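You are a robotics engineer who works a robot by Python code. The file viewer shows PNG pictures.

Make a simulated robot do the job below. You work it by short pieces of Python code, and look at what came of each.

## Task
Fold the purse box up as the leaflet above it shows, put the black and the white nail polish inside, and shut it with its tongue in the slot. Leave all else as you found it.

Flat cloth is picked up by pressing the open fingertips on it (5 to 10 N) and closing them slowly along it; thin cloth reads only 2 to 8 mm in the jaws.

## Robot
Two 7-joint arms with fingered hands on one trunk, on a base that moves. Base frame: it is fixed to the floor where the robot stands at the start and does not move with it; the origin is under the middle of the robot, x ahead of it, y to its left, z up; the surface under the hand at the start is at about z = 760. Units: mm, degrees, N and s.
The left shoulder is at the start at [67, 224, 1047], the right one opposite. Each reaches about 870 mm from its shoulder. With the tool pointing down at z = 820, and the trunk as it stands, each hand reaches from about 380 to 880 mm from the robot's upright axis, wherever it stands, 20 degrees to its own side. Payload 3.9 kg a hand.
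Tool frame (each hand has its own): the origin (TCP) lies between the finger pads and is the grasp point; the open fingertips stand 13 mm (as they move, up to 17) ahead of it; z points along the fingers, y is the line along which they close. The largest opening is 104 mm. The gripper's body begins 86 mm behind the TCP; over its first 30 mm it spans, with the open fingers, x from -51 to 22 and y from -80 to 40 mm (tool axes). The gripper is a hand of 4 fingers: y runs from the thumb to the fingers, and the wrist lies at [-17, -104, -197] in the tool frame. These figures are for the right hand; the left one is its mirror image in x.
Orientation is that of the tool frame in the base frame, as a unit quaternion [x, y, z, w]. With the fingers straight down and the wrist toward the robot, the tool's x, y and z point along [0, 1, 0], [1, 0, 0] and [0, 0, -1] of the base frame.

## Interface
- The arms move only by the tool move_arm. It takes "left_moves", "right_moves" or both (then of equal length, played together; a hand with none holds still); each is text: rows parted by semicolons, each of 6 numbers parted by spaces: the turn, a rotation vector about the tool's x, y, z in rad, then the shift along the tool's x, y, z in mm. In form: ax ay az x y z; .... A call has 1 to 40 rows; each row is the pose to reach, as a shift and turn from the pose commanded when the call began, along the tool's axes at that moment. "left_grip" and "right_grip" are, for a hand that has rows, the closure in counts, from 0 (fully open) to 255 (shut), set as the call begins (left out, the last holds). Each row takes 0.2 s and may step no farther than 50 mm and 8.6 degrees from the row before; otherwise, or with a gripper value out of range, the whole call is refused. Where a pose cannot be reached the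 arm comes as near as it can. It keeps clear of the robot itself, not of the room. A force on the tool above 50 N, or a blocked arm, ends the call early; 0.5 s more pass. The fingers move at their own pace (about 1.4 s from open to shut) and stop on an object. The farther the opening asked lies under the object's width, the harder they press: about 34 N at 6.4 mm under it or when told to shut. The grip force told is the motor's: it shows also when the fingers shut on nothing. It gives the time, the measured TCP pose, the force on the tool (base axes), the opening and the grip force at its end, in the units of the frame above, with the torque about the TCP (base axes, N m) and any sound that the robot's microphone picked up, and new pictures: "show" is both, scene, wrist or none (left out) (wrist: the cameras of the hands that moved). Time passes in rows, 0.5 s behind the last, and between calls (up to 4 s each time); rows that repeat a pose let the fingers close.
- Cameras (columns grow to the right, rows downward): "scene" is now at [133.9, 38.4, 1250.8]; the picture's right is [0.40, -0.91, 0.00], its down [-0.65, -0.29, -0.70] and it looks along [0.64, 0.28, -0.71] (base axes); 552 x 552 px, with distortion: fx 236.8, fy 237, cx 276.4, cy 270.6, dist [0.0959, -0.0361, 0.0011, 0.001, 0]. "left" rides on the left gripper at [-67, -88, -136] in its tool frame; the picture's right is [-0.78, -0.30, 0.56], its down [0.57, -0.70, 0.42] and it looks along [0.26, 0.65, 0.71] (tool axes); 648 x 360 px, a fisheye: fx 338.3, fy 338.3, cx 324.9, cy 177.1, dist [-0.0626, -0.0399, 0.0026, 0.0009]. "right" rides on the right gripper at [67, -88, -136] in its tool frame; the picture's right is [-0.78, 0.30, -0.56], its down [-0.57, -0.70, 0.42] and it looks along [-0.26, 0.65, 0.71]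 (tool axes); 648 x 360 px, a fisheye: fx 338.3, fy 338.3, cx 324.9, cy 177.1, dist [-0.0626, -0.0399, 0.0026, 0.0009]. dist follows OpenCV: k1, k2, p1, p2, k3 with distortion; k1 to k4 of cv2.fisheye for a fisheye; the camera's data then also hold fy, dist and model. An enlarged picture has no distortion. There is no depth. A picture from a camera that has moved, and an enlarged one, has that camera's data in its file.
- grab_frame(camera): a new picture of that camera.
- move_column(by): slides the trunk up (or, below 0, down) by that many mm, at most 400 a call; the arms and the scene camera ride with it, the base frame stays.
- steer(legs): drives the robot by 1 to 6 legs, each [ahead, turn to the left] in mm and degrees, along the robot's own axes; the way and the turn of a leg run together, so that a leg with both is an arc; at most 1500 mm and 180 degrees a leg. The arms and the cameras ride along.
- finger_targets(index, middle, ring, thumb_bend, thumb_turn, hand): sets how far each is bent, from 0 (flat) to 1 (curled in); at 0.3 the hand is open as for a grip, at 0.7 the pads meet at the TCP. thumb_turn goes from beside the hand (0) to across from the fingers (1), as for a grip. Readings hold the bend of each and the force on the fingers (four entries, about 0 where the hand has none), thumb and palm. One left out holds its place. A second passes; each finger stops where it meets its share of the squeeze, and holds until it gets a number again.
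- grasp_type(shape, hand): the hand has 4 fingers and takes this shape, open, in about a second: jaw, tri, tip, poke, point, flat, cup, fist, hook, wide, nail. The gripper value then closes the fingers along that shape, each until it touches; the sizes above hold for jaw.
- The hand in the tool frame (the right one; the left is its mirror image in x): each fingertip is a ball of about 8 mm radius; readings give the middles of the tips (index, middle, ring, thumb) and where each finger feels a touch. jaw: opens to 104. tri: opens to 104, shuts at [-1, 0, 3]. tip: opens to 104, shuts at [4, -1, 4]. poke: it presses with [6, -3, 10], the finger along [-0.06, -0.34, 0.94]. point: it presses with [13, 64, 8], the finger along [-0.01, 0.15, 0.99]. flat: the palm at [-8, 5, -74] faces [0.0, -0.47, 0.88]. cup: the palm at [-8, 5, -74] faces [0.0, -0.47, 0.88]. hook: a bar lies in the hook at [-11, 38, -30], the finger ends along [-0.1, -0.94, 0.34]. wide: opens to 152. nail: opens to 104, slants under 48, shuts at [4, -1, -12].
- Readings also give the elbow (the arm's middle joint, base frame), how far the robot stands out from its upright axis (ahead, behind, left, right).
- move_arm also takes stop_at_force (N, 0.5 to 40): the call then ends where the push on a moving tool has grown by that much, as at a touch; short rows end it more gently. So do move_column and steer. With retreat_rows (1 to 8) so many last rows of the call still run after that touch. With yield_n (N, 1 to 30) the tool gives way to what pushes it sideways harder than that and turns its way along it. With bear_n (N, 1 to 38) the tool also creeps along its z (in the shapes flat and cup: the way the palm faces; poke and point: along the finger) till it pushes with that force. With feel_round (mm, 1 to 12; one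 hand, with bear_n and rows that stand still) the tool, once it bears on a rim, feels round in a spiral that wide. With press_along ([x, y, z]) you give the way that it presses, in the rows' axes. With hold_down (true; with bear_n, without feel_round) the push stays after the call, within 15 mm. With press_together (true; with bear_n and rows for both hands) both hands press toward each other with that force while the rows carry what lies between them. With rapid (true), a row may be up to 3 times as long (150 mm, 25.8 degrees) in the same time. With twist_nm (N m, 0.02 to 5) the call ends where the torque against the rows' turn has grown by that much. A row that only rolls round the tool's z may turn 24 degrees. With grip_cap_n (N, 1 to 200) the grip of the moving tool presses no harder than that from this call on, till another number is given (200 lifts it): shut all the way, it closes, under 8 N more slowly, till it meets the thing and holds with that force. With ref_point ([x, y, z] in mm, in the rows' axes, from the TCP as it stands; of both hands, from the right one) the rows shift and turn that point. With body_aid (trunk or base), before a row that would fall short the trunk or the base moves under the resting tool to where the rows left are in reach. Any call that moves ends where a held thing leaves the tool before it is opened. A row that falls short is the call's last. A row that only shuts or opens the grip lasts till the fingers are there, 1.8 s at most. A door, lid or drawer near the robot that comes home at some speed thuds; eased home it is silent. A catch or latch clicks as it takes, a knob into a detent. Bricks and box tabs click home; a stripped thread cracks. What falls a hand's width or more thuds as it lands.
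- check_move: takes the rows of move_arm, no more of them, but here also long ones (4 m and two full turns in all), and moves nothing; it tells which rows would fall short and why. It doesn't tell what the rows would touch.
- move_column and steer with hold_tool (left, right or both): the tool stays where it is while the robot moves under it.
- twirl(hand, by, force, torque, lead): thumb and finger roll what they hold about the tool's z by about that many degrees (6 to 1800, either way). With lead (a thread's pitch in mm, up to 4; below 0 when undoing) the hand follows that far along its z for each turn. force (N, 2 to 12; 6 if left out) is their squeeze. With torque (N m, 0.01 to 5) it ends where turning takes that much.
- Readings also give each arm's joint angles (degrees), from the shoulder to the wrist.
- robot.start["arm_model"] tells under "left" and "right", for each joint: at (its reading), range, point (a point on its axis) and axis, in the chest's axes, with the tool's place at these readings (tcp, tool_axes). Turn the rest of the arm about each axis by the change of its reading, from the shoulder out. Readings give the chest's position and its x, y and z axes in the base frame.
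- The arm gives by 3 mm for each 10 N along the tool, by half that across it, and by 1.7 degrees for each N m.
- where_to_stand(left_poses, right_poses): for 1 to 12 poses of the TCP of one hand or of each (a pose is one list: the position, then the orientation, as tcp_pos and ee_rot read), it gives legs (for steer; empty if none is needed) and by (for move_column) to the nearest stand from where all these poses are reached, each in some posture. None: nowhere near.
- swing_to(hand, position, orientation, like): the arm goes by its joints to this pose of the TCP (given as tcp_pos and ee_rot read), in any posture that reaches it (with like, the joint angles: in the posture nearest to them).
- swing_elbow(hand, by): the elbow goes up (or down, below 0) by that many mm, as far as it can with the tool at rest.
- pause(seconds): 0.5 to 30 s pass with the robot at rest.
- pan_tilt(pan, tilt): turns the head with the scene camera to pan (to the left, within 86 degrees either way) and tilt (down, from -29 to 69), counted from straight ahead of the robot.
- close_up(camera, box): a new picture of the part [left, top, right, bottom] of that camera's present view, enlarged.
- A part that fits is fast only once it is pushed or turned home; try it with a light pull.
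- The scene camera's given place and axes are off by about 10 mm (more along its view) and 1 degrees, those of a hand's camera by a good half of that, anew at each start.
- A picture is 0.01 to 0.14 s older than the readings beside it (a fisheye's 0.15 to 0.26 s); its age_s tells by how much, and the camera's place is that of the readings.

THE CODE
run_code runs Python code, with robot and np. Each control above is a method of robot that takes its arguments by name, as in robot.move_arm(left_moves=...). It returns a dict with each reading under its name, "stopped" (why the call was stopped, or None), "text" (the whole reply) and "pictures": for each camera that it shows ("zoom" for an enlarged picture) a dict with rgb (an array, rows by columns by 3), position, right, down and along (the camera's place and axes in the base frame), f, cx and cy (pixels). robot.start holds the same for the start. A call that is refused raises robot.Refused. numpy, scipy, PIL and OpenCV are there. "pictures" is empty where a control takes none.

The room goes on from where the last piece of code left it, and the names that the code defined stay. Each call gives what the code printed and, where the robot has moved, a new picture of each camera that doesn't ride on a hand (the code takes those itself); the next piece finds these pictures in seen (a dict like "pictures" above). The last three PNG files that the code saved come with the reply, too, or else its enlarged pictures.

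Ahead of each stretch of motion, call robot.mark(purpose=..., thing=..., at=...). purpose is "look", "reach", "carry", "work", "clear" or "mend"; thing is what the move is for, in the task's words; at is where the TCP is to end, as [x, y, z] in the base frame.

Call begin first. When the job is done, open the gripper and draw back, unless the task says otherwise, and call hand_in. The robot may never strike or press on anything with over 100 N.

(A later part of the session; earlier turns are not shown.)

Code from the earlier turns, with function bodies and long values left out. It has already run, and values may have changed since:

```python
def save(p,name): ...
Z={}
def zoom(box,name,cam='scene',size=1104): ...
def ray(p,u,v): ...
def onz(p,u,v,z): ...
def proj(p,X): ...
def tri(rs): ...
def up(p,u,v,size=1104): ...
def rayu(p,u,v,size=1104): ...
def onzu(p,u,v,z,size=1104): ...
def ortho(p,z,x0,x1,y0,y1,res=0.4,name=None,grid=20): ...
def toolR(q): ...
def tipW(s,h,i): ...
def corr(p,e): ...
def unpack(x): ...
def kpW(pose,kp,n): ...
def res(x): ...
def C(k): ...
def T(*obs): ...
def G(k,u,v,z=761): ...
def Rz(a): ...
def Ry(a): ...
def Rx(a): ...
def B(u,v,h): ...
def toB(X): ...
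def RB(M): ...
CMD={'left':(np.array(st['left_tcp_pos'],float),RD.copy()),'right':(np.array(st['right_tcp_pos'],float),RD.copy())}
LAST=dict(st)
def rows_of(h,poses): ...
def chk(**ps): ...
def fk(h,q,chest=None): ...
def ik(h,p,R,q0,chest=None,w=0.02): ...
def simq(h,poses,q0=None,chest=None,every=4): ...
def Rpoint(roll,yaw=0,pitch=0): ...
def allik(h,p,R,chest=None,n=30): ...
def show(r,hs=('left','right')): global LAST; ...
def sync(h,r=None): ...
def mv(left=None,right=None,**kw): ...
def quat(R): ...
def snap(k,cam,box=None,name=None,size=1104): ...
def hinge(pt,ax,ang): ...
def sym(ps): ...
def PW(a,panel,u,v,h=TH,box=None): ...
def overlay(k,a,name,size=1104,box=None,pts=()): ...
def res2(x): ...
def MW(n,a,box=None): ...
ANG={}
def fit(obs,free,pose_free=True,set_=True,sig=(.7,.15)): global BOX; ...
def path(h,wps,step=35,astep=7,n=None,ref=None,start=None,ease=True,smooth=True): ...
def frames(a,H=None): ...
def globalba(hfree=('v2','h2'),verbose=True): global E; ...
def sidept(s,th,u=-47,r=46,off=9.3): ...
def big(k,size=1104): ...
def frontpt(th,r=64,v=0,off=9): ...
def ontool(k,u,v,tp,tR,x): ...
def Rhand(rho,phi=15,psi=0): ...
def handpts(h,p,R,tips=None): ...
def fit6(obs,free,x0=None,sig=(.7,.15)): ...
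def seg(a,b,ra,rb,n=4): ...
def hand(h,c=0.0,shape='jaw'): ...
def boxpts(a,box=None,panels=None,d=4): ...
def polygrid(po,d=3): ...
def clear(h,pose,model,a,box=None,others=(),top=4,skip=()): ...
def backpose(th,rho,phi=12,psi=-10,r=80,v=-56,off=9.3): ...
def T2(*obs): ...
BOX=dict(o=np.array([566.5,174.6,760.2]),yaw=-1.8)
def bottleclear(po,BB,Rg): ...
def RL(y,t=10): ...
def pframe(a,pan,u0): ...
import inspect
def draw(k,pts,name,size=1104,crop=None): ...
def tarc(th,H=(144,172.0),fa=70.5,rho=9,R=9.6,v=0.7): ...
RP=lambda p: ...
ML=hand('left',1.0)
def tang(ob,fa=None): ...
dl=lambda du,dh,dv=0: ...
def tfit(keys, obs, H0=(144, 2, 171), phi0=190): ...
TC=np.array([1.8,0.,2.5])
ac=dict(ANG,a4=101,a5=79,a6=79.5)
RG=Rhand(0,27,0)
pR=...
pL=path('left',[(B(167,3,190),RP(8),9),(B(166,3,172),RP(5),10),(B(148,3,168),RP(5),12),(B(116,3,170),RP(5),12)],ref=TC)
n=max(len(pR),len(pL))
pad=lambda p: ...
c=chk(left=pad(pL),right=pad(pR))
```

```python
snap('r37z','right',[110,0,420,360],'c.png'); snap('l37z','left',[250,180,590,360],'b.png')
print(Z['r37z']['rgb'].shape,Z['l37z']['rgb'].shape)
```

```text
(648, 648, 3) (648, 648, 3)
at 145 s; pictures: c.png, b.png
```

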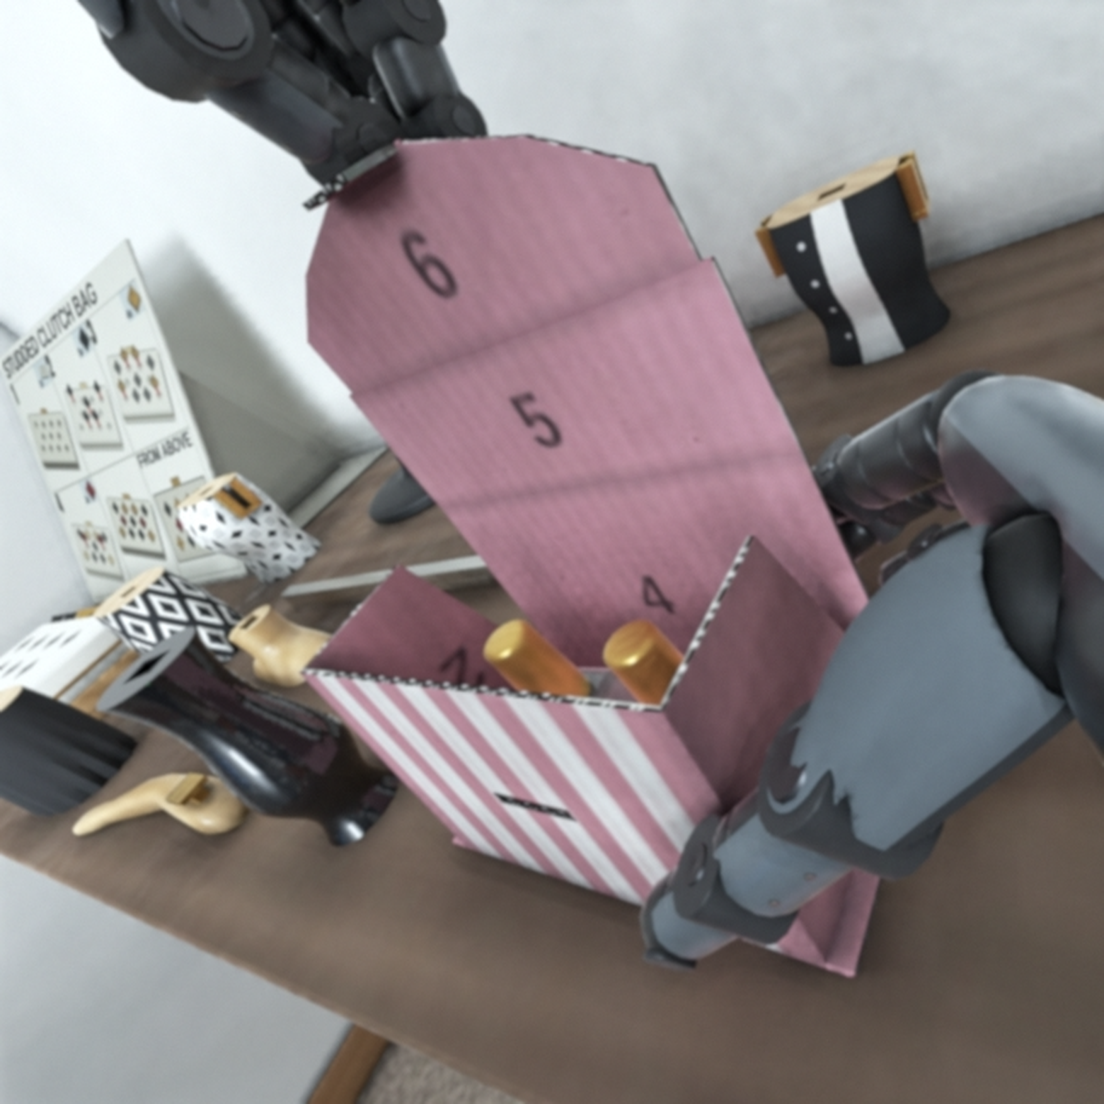

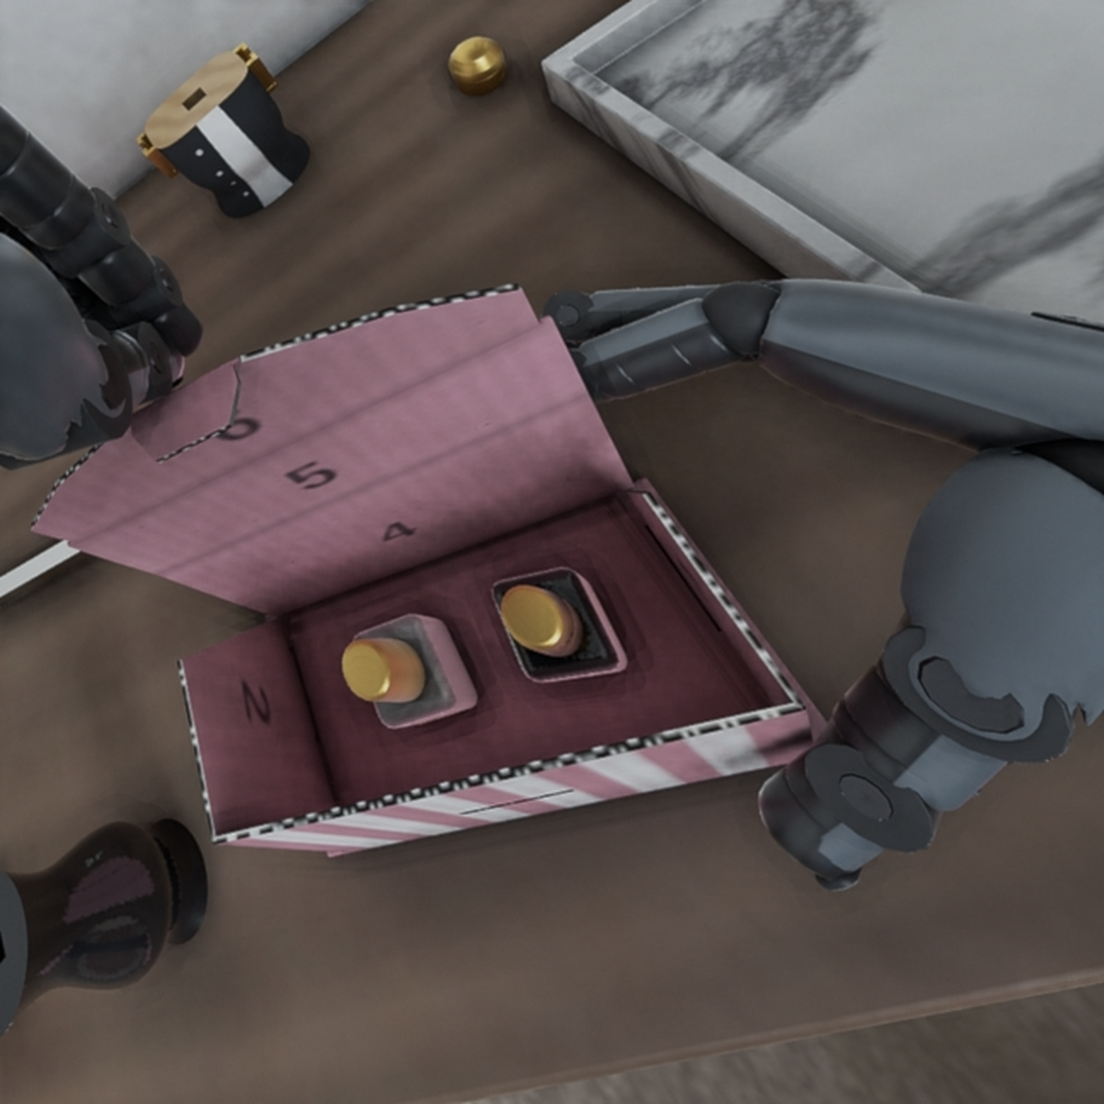

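```python
o37={'s37':{'FF_L':(243,729),'FF_R':(656,876),'H2f_L':(266,525),'H2f_R':(675,655),'SF_L':(322,454),'SF_R':(723,577),'F6c_L':(364,238),'F6c_R':(782,350),'T5_L':(356,289),'T5_R':(782,404),'C5_R':(760,527),'tsf_L_o':(409,685),'tsf_R_o':(494,711),'tsb_R_o':(493,722)},
 'r37z':{'FF_L':(454,840),'FF_R':(853,973),'H2f_L':(306,672),'H2f_R':(662,708),'SF_L':(399,567),'SF_R':(750,537),'F6c_L':(307,342),'F6c_R':(653,166),'T5_L':(350,396),'T5_R':(713,260),'F6m_R':(526,139),'F6m_L':(307,273)},
 'l37z':{'FF_L':(329,854),'H2f_L':(217,838),'H2f_R':(801,707),'SF_L':(181,661),'F6c_L':(33,529),'F6c_R':(519,289),'T5_R':(550,319),'T5_L':(68,543),'TGt_L_o':(158,461),'TGt_R_o':(229,425)}}
ANG.update(a4=79,a5=5,a6=2)
s,a,Wf=fit6(o37,['a3','a4','a5','a6','at'])
for n in ('FF_L','FF_R','FB_L','FB_R','TGb_L','TGb_R'): print(n,Wf(n).round(1),toB(Wf(n)).round(1))
```

```text
pos [568.2 173.6 761.6] yaw,pitch,roll [-6.9  1.  -0.2] {'a3': 98.6, 'a4': 84.1, 'a5': 4.0, 'a6': 0.1, 'at': 98.0} cost 43.4/95
FF_L [579.6 256.1 762.9] [10.5 81.8  2.7]
FF_R [559.5  90.8 763.4] [ -4.3 -83.9   3.2]
FB_L [655.9 246.7 761.5] [87.1 74.9  1.3]
FB_R [635.9  81.7 762. ] [ 72.3 -90.7   1.8]
TGb_L [662.6 178.1 943.4] [ 95.9   6.5 183.2]
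TGb_R [658.9 147.9 943.5] [ 93.2 -23.8 183.3]
at 145 s; pictures: none, as the robot has not moved
```

```python
BOX.update(o=np.array([568.8,173.6,760.2]),yaw=-6.9); ANG.update(a3=100.6,a4=84,a5=4,a6=0,at=95)
sync('left'); sync('right')
print(toB(CMD['right'][0]).round(1),[toB(tipW(LAST,'right',i)).round(1) for i in range(4)], toB(CMD['left'][0]).round(1))
RG=Rhand(0,27,0)
pR=path('right',[(B(39.5,-58,43),RG)],n=4,ease=False); pR=pR+[pR[-1]]*3
ac=dict(ANG,a4=101,a5=79,a6=79.5)
print('closed',clear('right',pR[-1],hand('right',.38),ac,top=7))
c=chk(right=pR)
if 'short' not in c['text']:
    robot.mark(purpose='work',thing='back of the purse box',at=[float(x) for x in pR[-1][0]])
    r=mv(right=pR,right_grip=255,grip_cap_n=8); show(r,('left',))
    for h in ('left','right'): print(h,[toB(tipW(LAST,h,i)).round(1) for i in range(4)], LAST[h+'_fingertips'])
    snap('r38','right',[110,0,420,360],'c.png'); snap('l38','left',[250,180,590,360],'b.png'); snap('s38','scene',[222,160,362,300],'a.png');
```

```text
[ 52.  -58.1  44.4] [array([106.9, -43.9,  53.4]), array([111.9, -53.3,  33.4]), array([113.7, -68.4,  13.8]), array([ -7.9, -62.8,  43.9])] [114.2  11.7 170.6]
closed ring3/back -5, ring3/sideR -1, th2/front -0, ring3/floor 4, ring3/table 6, th3/flap 6, palm/tray 10
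every row is in reach
right fingertips at the last pose, as now bent (base frame): [[658.0, 112.0, 812.0], [661.0, 101.0, 791.0], [659.0, 87.0, 772.0], [542.0, 118.0, 803.0]]
t 148.6 stopped: None
right tcp [603.4 109.4 803.9] off cmd [ 2.4 -1.9  0.7] 0.3 deg F [0.6, -0.3, 0.8] M [0.01, -0.04, 0.0] w 82.4 ff [0.0, 0.8, 0.8, 0.0, 1.2, 0.0] q [ 36  32 -58 100   6 -29 118]
  > left_mean force: [-0.13, 0.04, 0.05]
  > right_mean force: [0.33, -0.28, 0.33]
  > right_touch: [-, [-11.2, 29.1, 4.7], [-32.6, 28.4, 0.0], [2.7, -42.6, -14.0]]
  > right joints allow a turn about the tool's z of: [140.0, -150.0]
t 148.6 stopped: None
left tcp [683.7 171.5 930.7] off cmd [ 0.1  0.  -0.1] 0.0 deg F [0.6, -0.1, 0.5] M [0.02, -0.05, 0.0] w 0.1 ff [0.1, 0.1, 0.1, 0.1, 0.1, 0.0] q [ 59  54 -44 102  47 -78  51]
  > left_mean force: [-0.13, 0.04, 0.05]
  > right_mean force: [0.33, -0.28, 0.33]
  > right_touch: [-, [-11.2, 29.1, 4.7], [-32.6, 28.4, 0.0], [2.7, -42.6, -14.0]]
  > right joints allow a turn about the tool's z of: [140.0, -150.0]
left [array([119.6,   4.8, 166.8]), array([116.7,  22.9, 167. ]), array([115.5,  41.8, 170. ]), array([113. ,  12.9, 169.6])] [[-7.4, 4.3, 4.1], [10.9, 3.0, 3.8], [29.9, 3.8, 0.9], [1.3, -1.3, 0.8]]
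right [array([ 96.3, -49.4,  50.9]), array([ 78.2, -61.3,  31.7]), array([ 75.4, -74.1,  15.2]), array([-12.4, -56.8,  42.7])] [[11.0, 54.3, 5.6], [-11.5, 36.1, 3.9], [-32.0, 33.3, 0.0], [0.4, -54.5, 3.1]]
at 149 s; pictures: scene, c.png, b.png, a.png
```

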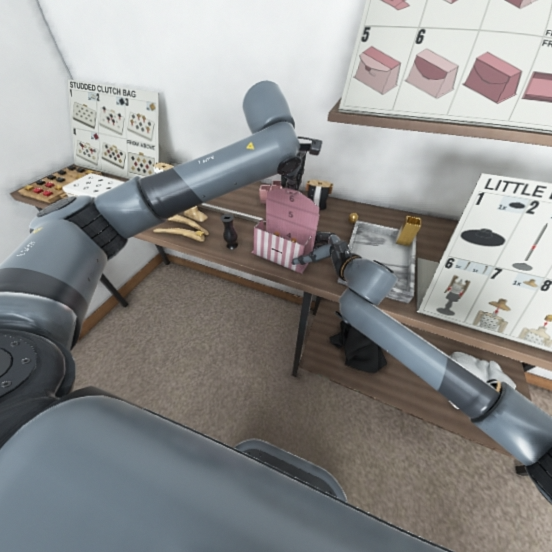

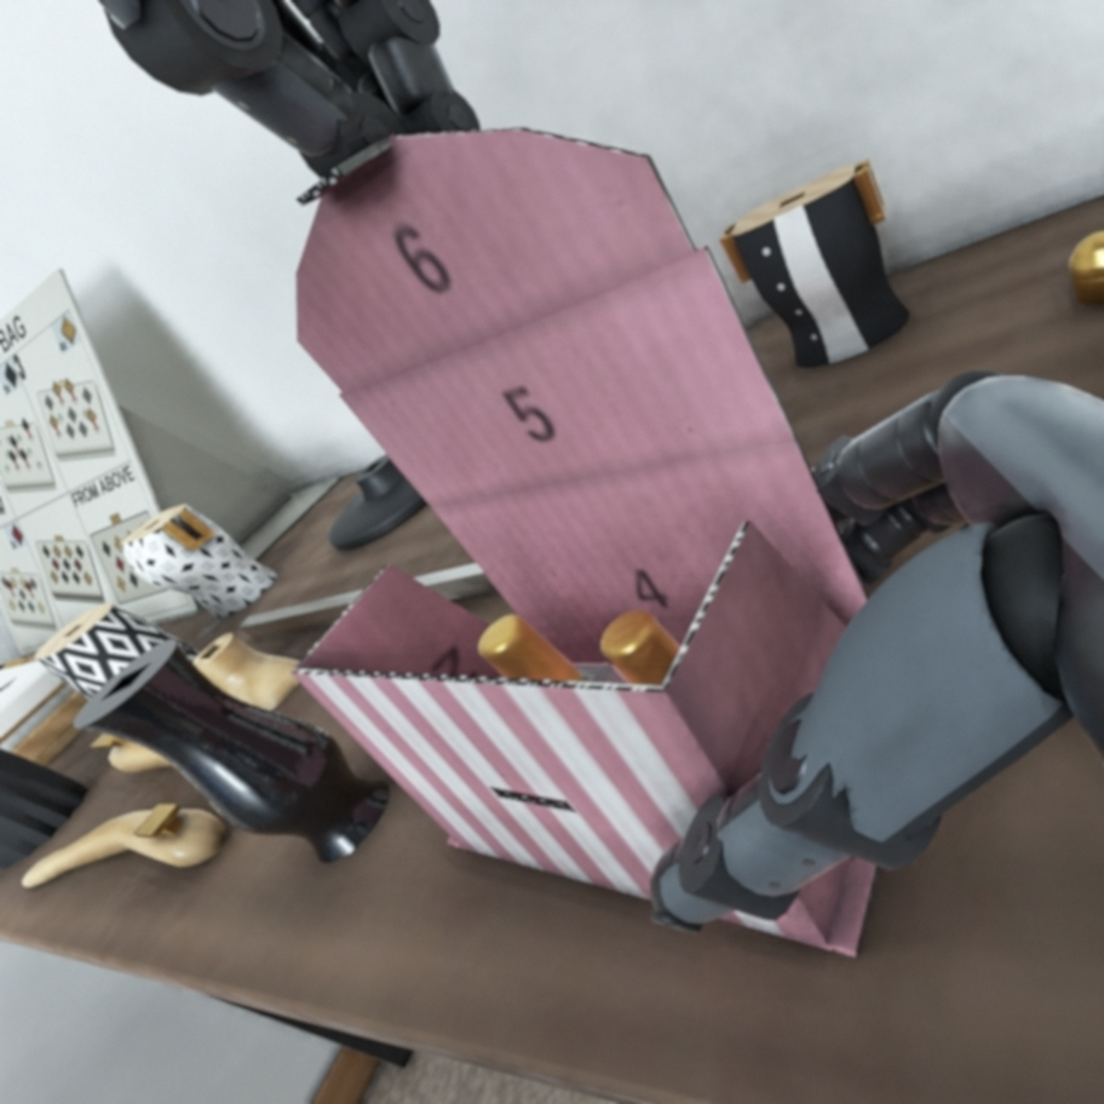

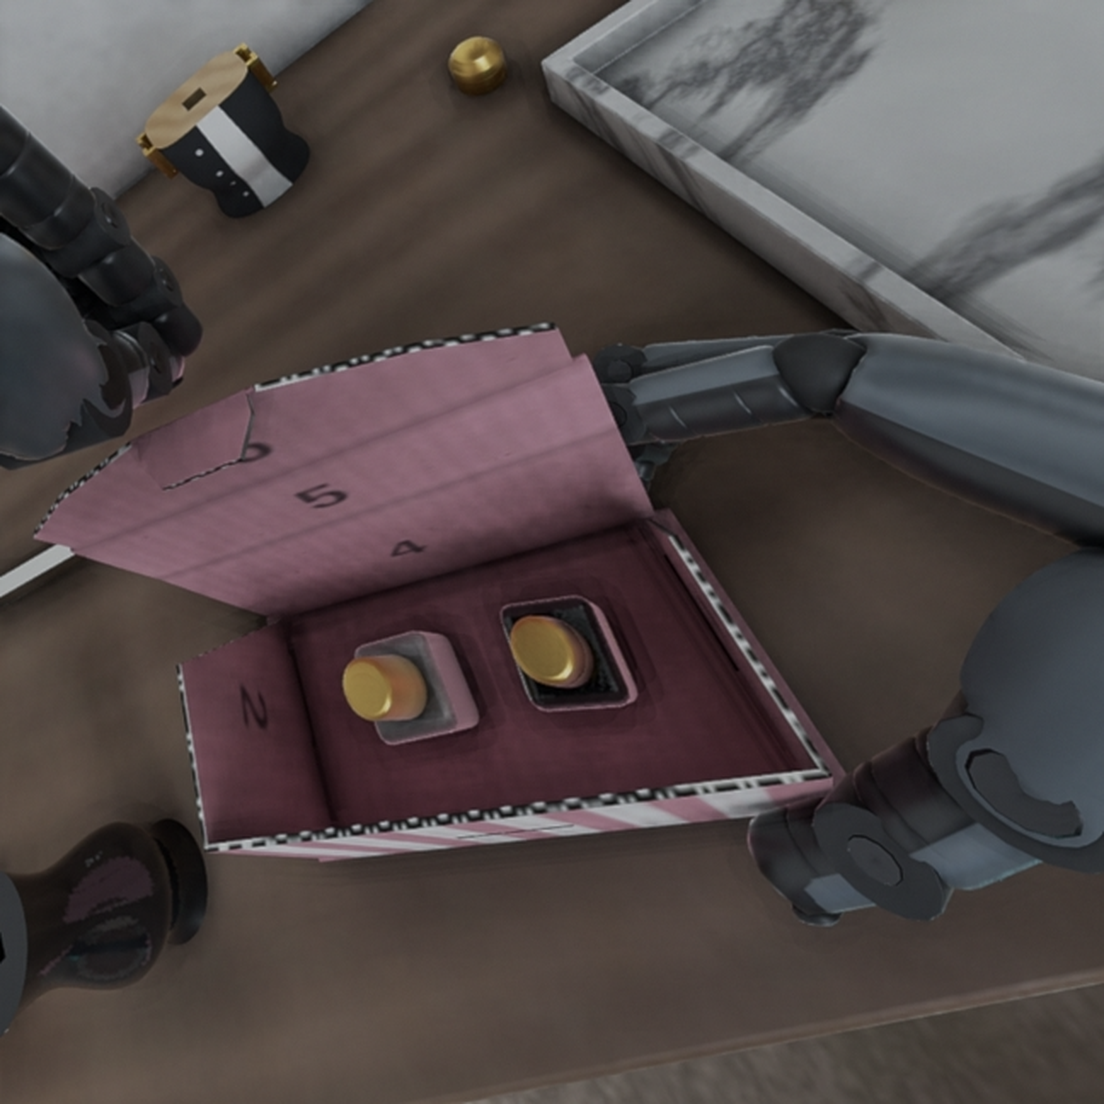

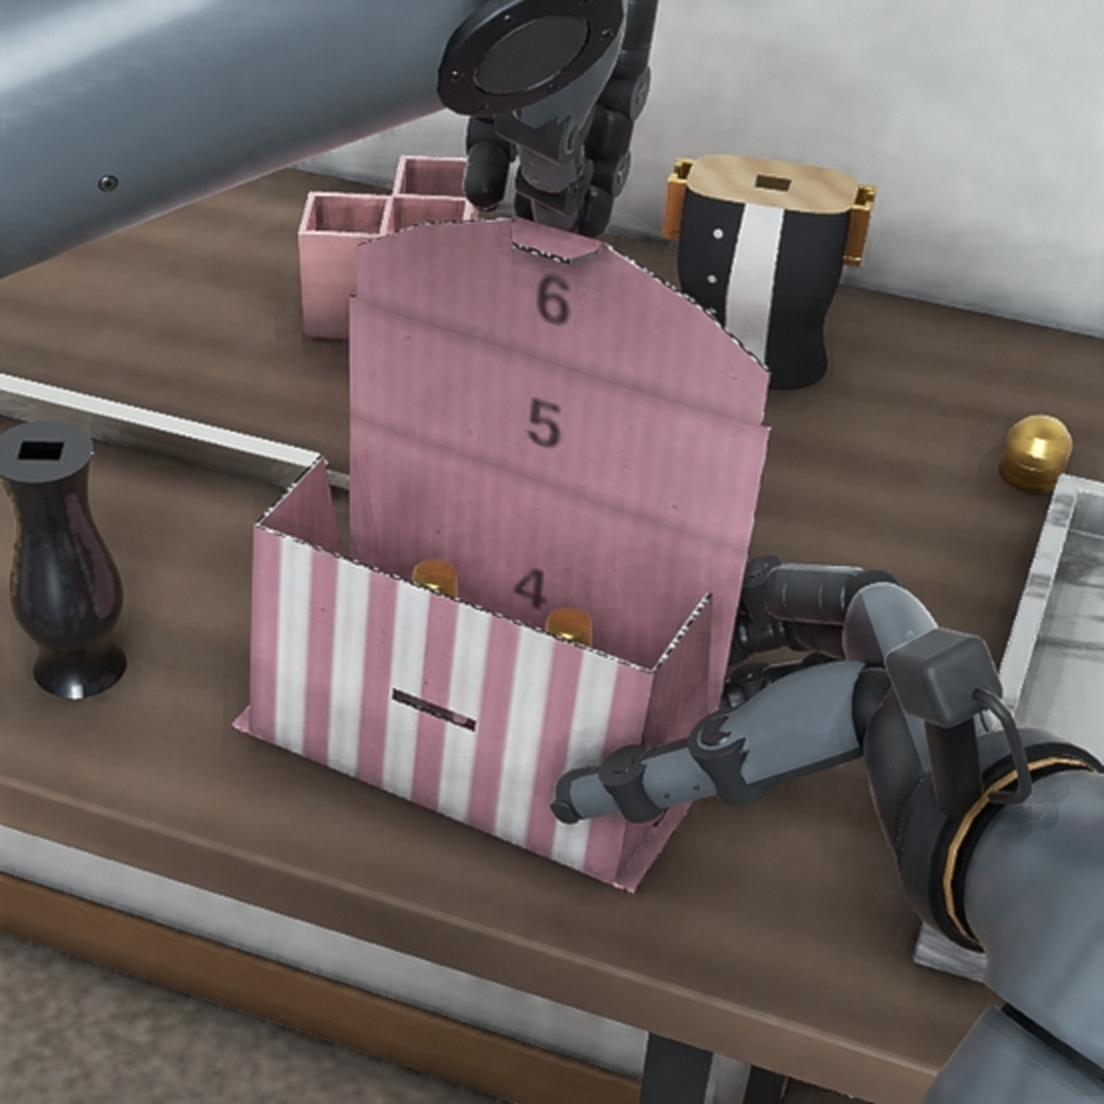

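```python
r=robot.pause(seconds=1.0); show(r,('right',))
print([toB(tipW(LAST,'right',i)).round(1) for i in range(4)], LAST['right_fingertips'],LAST.get('right_grip_force'))
snap('r39','right',[110,0,420,360],'c.png'); snap('l39','left',[250,180,590,360],'b.png'); snap('s39','scene',[222,160,362,300],'a.png');
```

```text
t 149.6 stopped: None
right tcp [603.2 109.6 803.9] off cmd [ 2.2 -1.7  0.7] 0.1 deg F [0.0, 0.7, 0.2] M [0.01, -0.04, 0.0] w 75.1 ff [0.1, 2.3, 0.4, 0.0, 2.6, 0.1] q [ 36  32 -58 100   6 -29 118]
  > left_mean force: [-0.04, 0.37, -0.07]
  > right_mean force: [-0.06, 0.12, 0.03]
  > right_touch: [-, [-12.7, 29.5, 5.1], [-33.2, 31.3, 1.6], [-0.8, -37.0, 4.0]]
[array([ 88.1, -49.6,  51.5]), array([ 76.8, -60.7,  32. ]), array([ 80.4, -74.8,  14.6]), array([ -2. , -56.7,  42. ])] [[11.3, 46.3, 5.2], [-11.0, 34.9, 4.2], [-33.0, 38.5, -0.5], [-0.2, -43.8, 3.2]] None
at 150 s; pictures: scene, c.png, b.png, a.png
```

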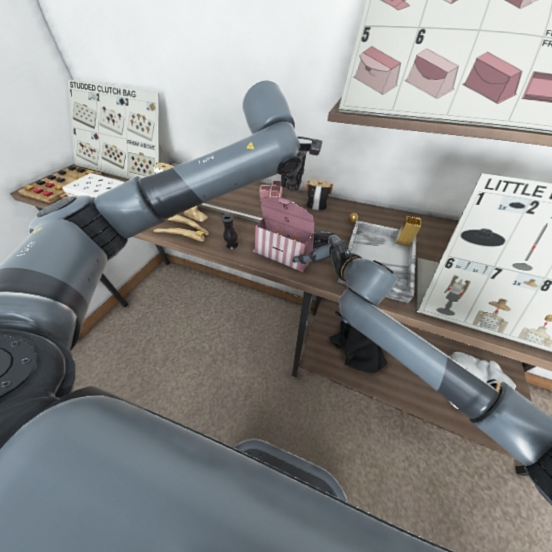

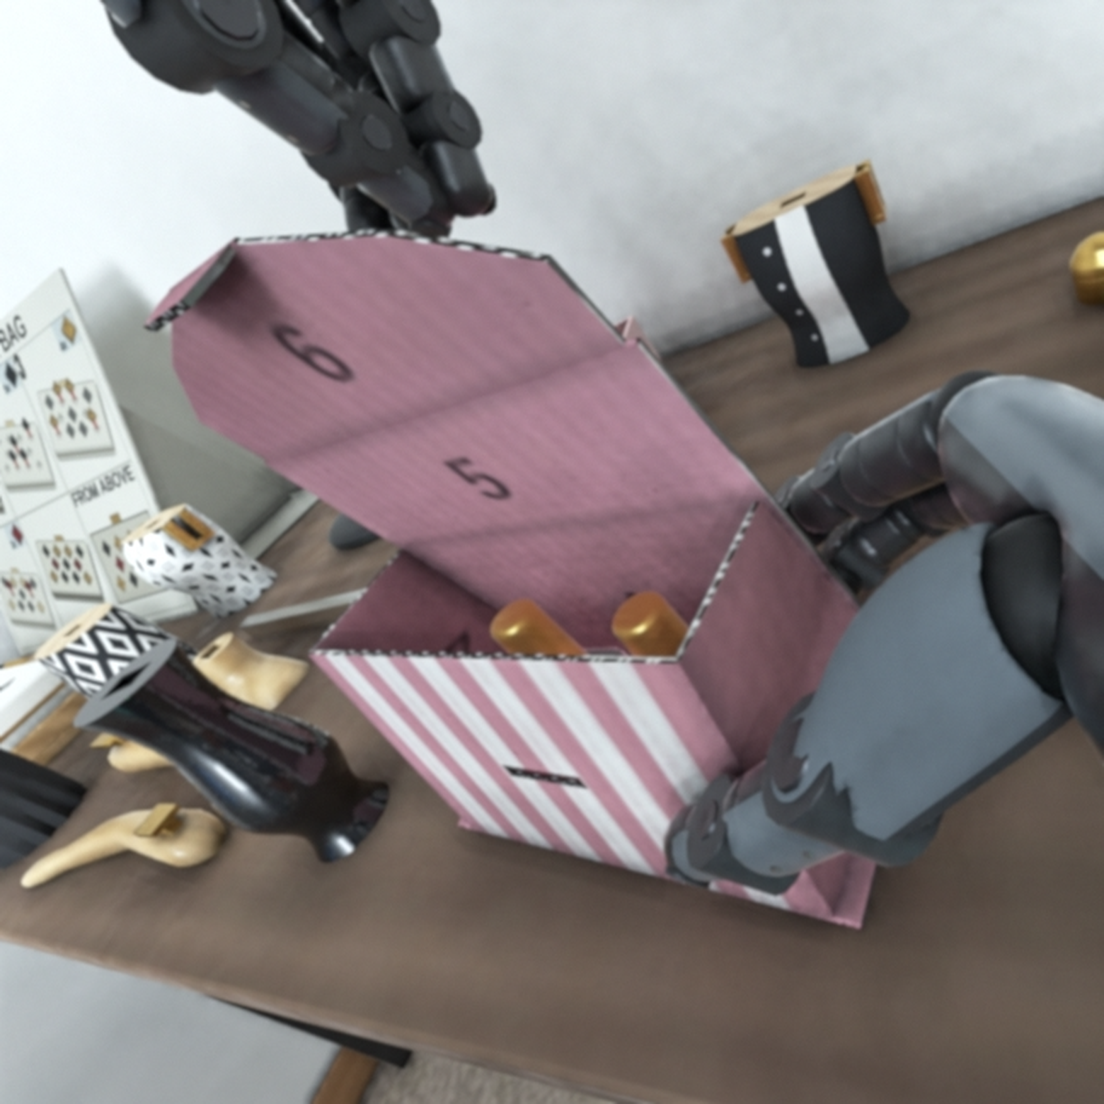

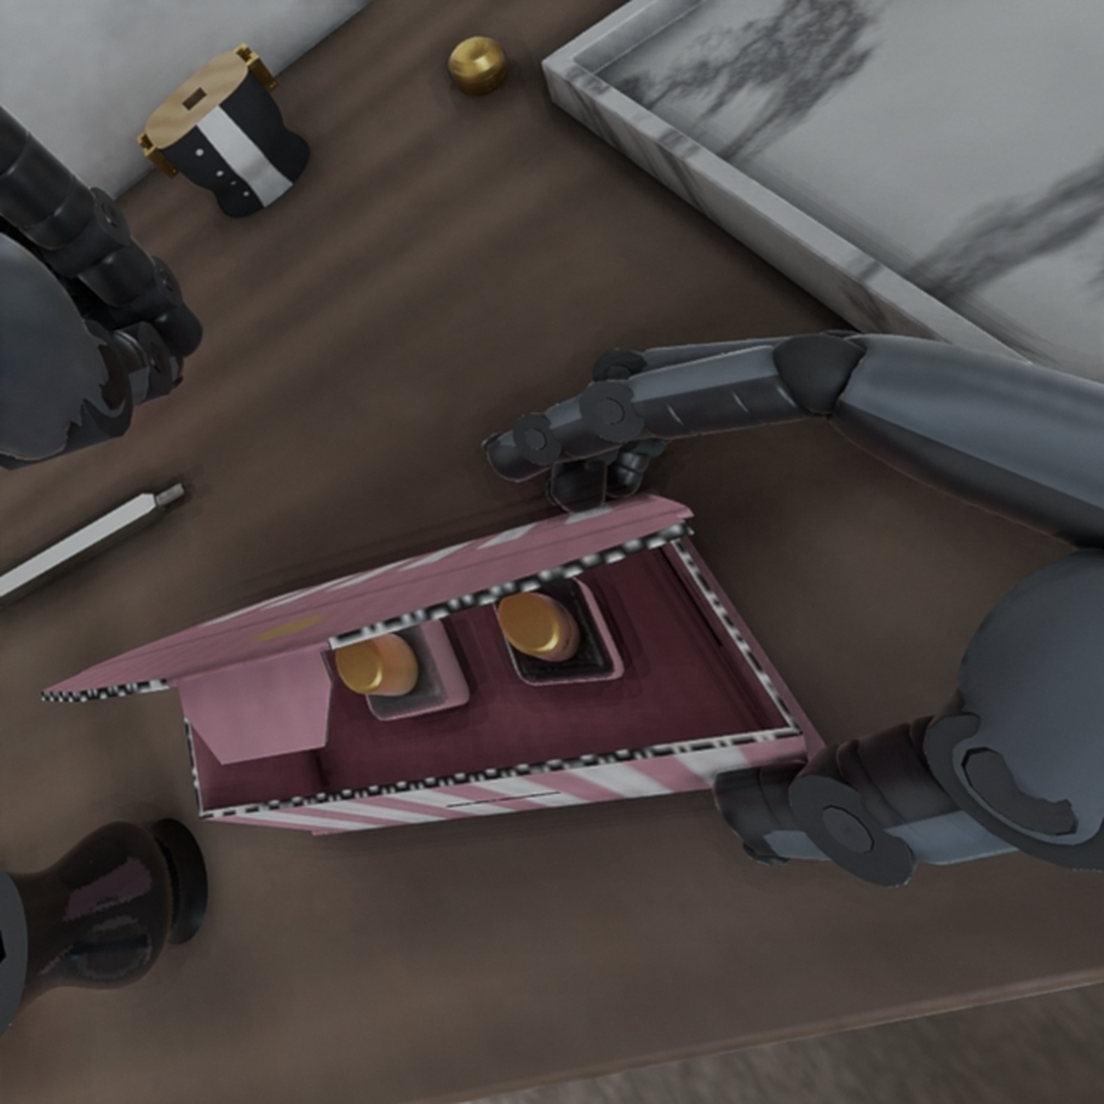

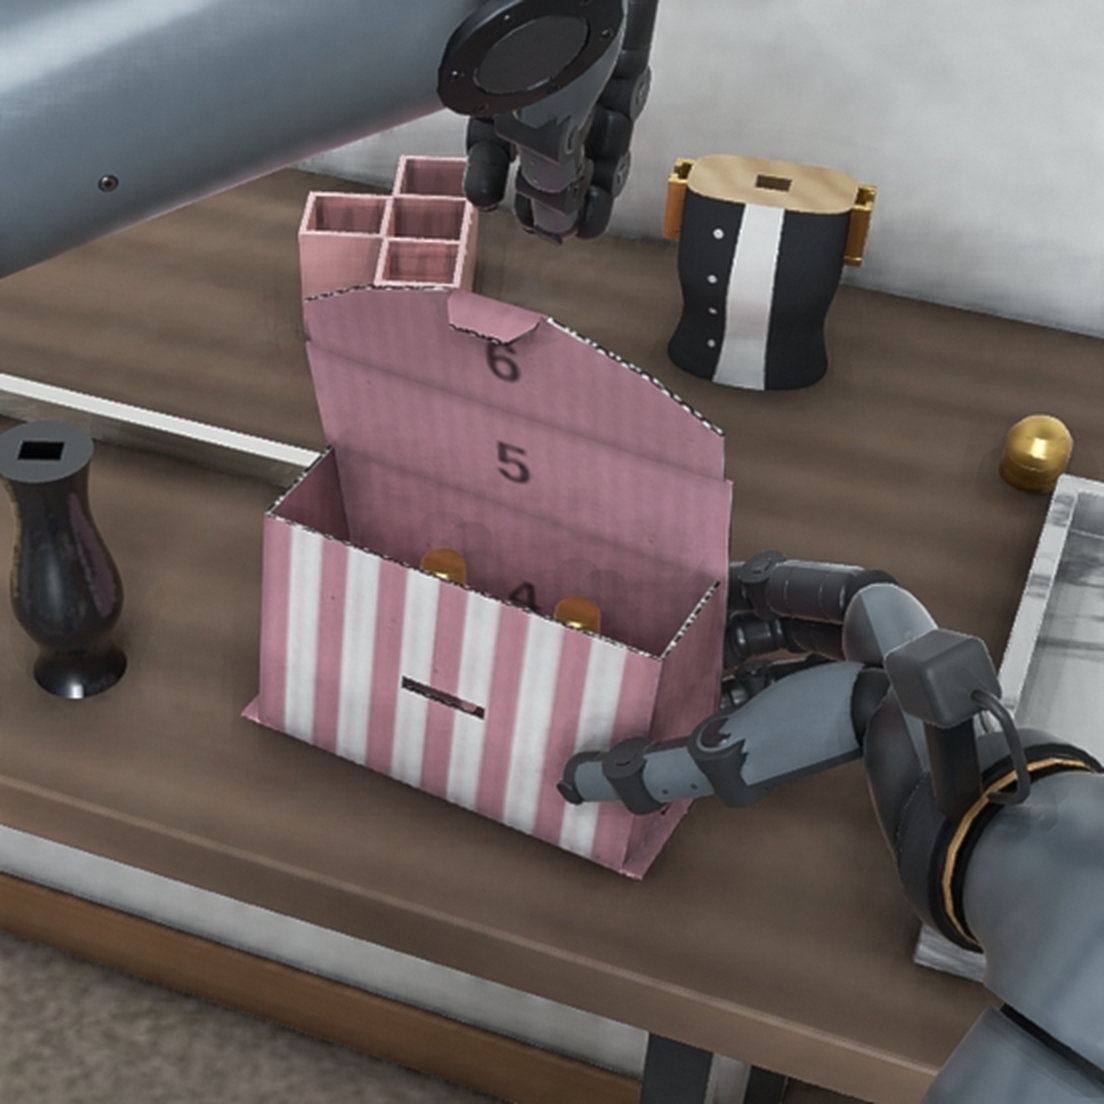

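```python
o39={'s39':{'FF_L':(242,714),'FF_R':(641,878),'H2f_L':(268,513),'H2f_R':(660,657),'SF_L':(331,448),'SF_R':(718,582),'F6c_L':(305,302),'F6c_R':(723,438),'T5_L':(304,342),'T5_R':(731,481),'tsf_L_o':(402,678),'tsf_R_o':(484,707),'tsb_R_o':(483,719)},
 'r39':{'FF_L':(460,824),'FF_R':(861,926),'H2f_L':(316,653),'H2f_R':(680,658),'SF_L':(399,550),'SF_R':(754,504),'F6c_L':(198,419),'F6c_R':(548,263),'T5_R':(638,344),'F6m_L':(172,364),'TGt_R':(190,306),'TGt_L':(152,329)},
 'l39':{'FF_L':(313,833),'H2f_L':(203,814),'H2f_R':(797,732),'F6c_L':(44,697),'F6c_R_o':(686,519),'TGt_L_o':(220,763),'TGt_R_o':(324,745)}}
ANG.update(a4=101,a5=0,a6=0)
s,a,Wf=fit6(o39,['a3','a4','a5','a6','at'])
for n in ('FF_L','FF_R','FB_L','FB_R','TGb_L','TGb_R','C5_L','C5_R','H2f_L','H2f_R','SF_L','SF_R'): print(n,Wf(n).round(1),toB(Wf(n)).round(1))
```

```text
pos [570.4 177.3 762.8] yaw,pitch,roll [-10.5   0.7  -0.2] {'a3': 99.0, 'a4': 103.1, 'a5': -2.1, 'a6': 3.5, 'at': 92.6} cost 40.2/87
FF_L [586.9 258.9 764.1] [ 7.7 86.8  3.9]
FF_R [556.6  95.2 764.6] [ -2.7 -79.3   4.4]
FB_L [662.5 244.8 763.1] [84.5 81.9  2.9]
FB_R [632.3  81.3 763.6] [ 74.1 -84.    3.4]
TGb_L [611.9 185.6 941.4] [ 41.3  17.1 181.2]
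TGb_R [606.4 155.7 941.5] [ 39.4 -13.3 181.3]
C5_L [642.4 243.3 848.9] [64.7 78.  88.7]
C5_R [614.2  90.4 849.3] [ 55.  -77.2  89.1]
H2f_L [599.6 247.7 848.6] [21.7 77.3 88.4]
H2f_R [572.6 101.5 849.1] [ 12.4 -71.1  88.9]
SF_L [642.1 239.7 849. ] [64.8 74.5 88.8]
SF_R [615.1  93.8 849.5] [ 55.5 -73.7  89.3]
at 150 s; pictures: none, as the robot has not moved
```

```python
BOX.update(o=np.array([570.8,177.2,761.2]),yaw=-10.5); ANG.update(a3=100,a4=102.5,a5=0,a6=0,at=93)
sync('left'); sync('right')
TC=np.array([1.8,1.5,3.]); C5=np.array([59.2,87.9])
def lidpt(tau,phi,r=33,R=11.3,v=0,c5=None):
    c5=C5 if c5 is None else c5
    t,f=np.radians([tau,phi]); q=c5+48.2*np.array([np.cos(t),np.sin(t)])+r*np.array([np.cos(f),np.sin(f)])+R*np.array([np.sin(f),-np.cos(f)])
    return B(q[0],v,q[1])
sched=[(102,102,6,18,36),(110,120,8,15,35),(125,137,11,13,34),(140,152,15,11.3,33),(155,167,19,11.3,33),(170,182,24,11.3,33),(179,194,29,11.3,33),(180,210,35,11.3,33),(180,225,41,11.3,33)]
wps=[(lidpt(t,f,r,R),RP(p),14) for t,f,p,R,r in sched]
wps[0]=wps[0][:2]+(20,)
for w in wps: print(toB(w[0]).round(1),end=' ')
pL=path('left',wps,ref=TC,astep=4); print(len(pL))
for (t,f,p,R,r),w in zip(sched,wps):
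    aa=dict(ANG,a5=t-102.5,a6=f-t); q=(w[0]-w[1]@TC,w[1])
    print(t,f,clear('left',q,ML,aa,others=[(CMD['right'],hand('right',.3))],skip=('flap','tongue')))
fin=[(lidpt(180,f),RP(p),8) for f,p in ((244,49),(260,54))]
pF=path('left',fin,ref=TC,start=pL[-1],astep=4)
print('end',clear('left',pF[-1],ML,dict(ANG,a5=77.5,a6=80),others=[(CMD['right'],hand('right',.3))],skip=('flap','tongue'),top=6))
c=chk(left=pL+pF)
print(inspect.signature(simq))
```

```text
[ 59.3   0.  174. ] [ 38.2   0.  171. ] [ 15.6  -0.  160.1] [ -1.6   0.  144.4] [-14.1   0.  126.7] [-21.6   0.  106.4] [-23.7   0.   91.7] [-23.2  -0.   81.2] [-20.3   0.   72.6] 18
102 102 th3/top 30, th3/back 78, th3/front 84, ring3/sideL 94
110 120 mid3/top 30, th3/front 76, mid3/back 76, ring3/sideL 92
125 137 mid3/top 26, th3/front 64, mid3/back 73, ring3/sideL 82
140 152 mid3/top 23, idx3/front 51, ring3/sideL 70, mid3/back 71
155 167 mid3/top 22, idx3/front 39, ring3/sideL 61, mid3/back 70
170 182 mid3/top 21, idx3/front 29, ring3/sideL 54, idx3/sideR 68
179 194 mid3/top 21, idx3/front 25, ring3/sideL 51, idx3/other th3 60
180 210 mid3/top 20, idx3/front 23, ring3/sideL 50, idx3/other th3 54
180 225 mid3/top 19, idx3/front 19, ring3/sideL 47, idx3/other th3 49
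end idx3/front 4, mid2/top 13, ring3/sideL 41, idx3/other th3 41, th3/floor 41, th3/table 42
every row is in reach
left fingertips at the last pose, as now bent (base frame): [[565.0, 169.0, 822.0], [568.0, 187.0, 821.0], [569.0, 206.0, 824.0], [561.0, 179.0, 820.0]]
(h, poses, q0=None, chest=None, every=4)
at 150 s; pictures: scene
```

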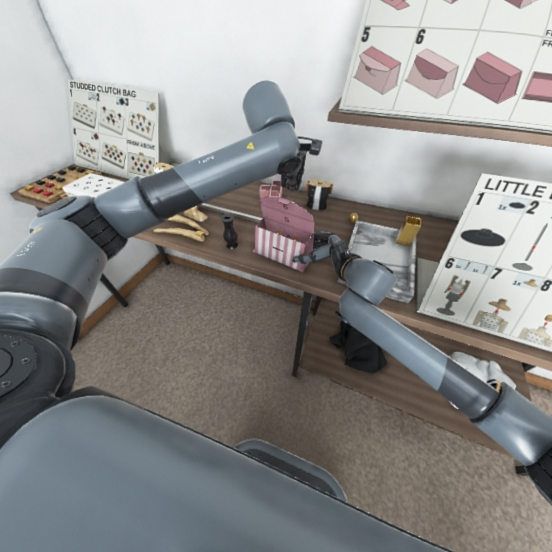

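```python
robot.mark(purpose='work',thing='lid of the purse box',at=[float(x) for x in pL[-1][0]])
r=mv(left=pL); show(r,('right',))
for h in ('left','right'): print(h,[toB(tipW(LAST,h,i)).round(1) for i in range(4)], LAST[h+'_fingertips'])
snap('r40','right',[140,130,400,360],'c.png'); snap('l40','left',[230,130,490,360],'b.png'); snap('s40','scene',[222,180,342,300],'a.png');
```

```text
t 153.5 stopped: None
left tcp [545.4 178.3 837.9] off cmd [-2.  -1.4  2.9] 0.4 deg F [-1.6, 0.9, 2.0] M [0.01, 0.0, -0.01] w 0.1 ff [0.0, 0.1, 0.0, 0.1, 0.0, 0.1] q [ -2  58 -31 130 -26 -40  76]
  > right_touch: [-, [-12.1, 28.0, 5.1], [-34.1, 30.9, 0.7], [-1.9, -38.2, 2.7]]
  > left joints allow a turn about the tool's z of: [330.0, -110.0]
t 153.5 stopped: None
right tcp [602.9 109.4 804. ] off cmd [-0.3 -0.2  0.1] 0.3 deg F [0.1, -0.5, -0.4] M [-0.01, -0.08, 0.02] w 68.4 ff [0.0, 4.8, 0.8, 0.1, 4.9, 0.1] q [ 36  32 -58 100   6 -29 118]
  > right_touch: [-, [-12.1, 28.0, 5.1], [-34.1, 30.9, 0.7], [-1.9, -38.2, 2.7]]
  > left joints allow a turn about the tool's z of: [330.0, -110.0]
left [array([-19.2, -10.9,  76.4]), array([-20.5,   7.4,  75.8]), array([-21.9,  26.4,  78.5]), array([-25.6,  -2.3,  75.2])] [[-7.4, 4.3, 4.1], [10.9, 3.0, 3.8], [29.9, 3.8, 0.9], [1.3, -1.3, 0.8]]
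right [array([ 85. , -49. ,  49.9]), array([ 77.6, -60. ,  31.2]), array([ 82.1, -73.5,  13.3]), array([ -0.2, -61.5,  40.4])] [[10.3, 41.8, 4.9], [-11.1, 33.6, 4.1], [-33.3, 37.1, 0.0], [-0.9, -44.1, 3.0]]
at 153 s; pictures: scene, c.png, b.png, a.png
```

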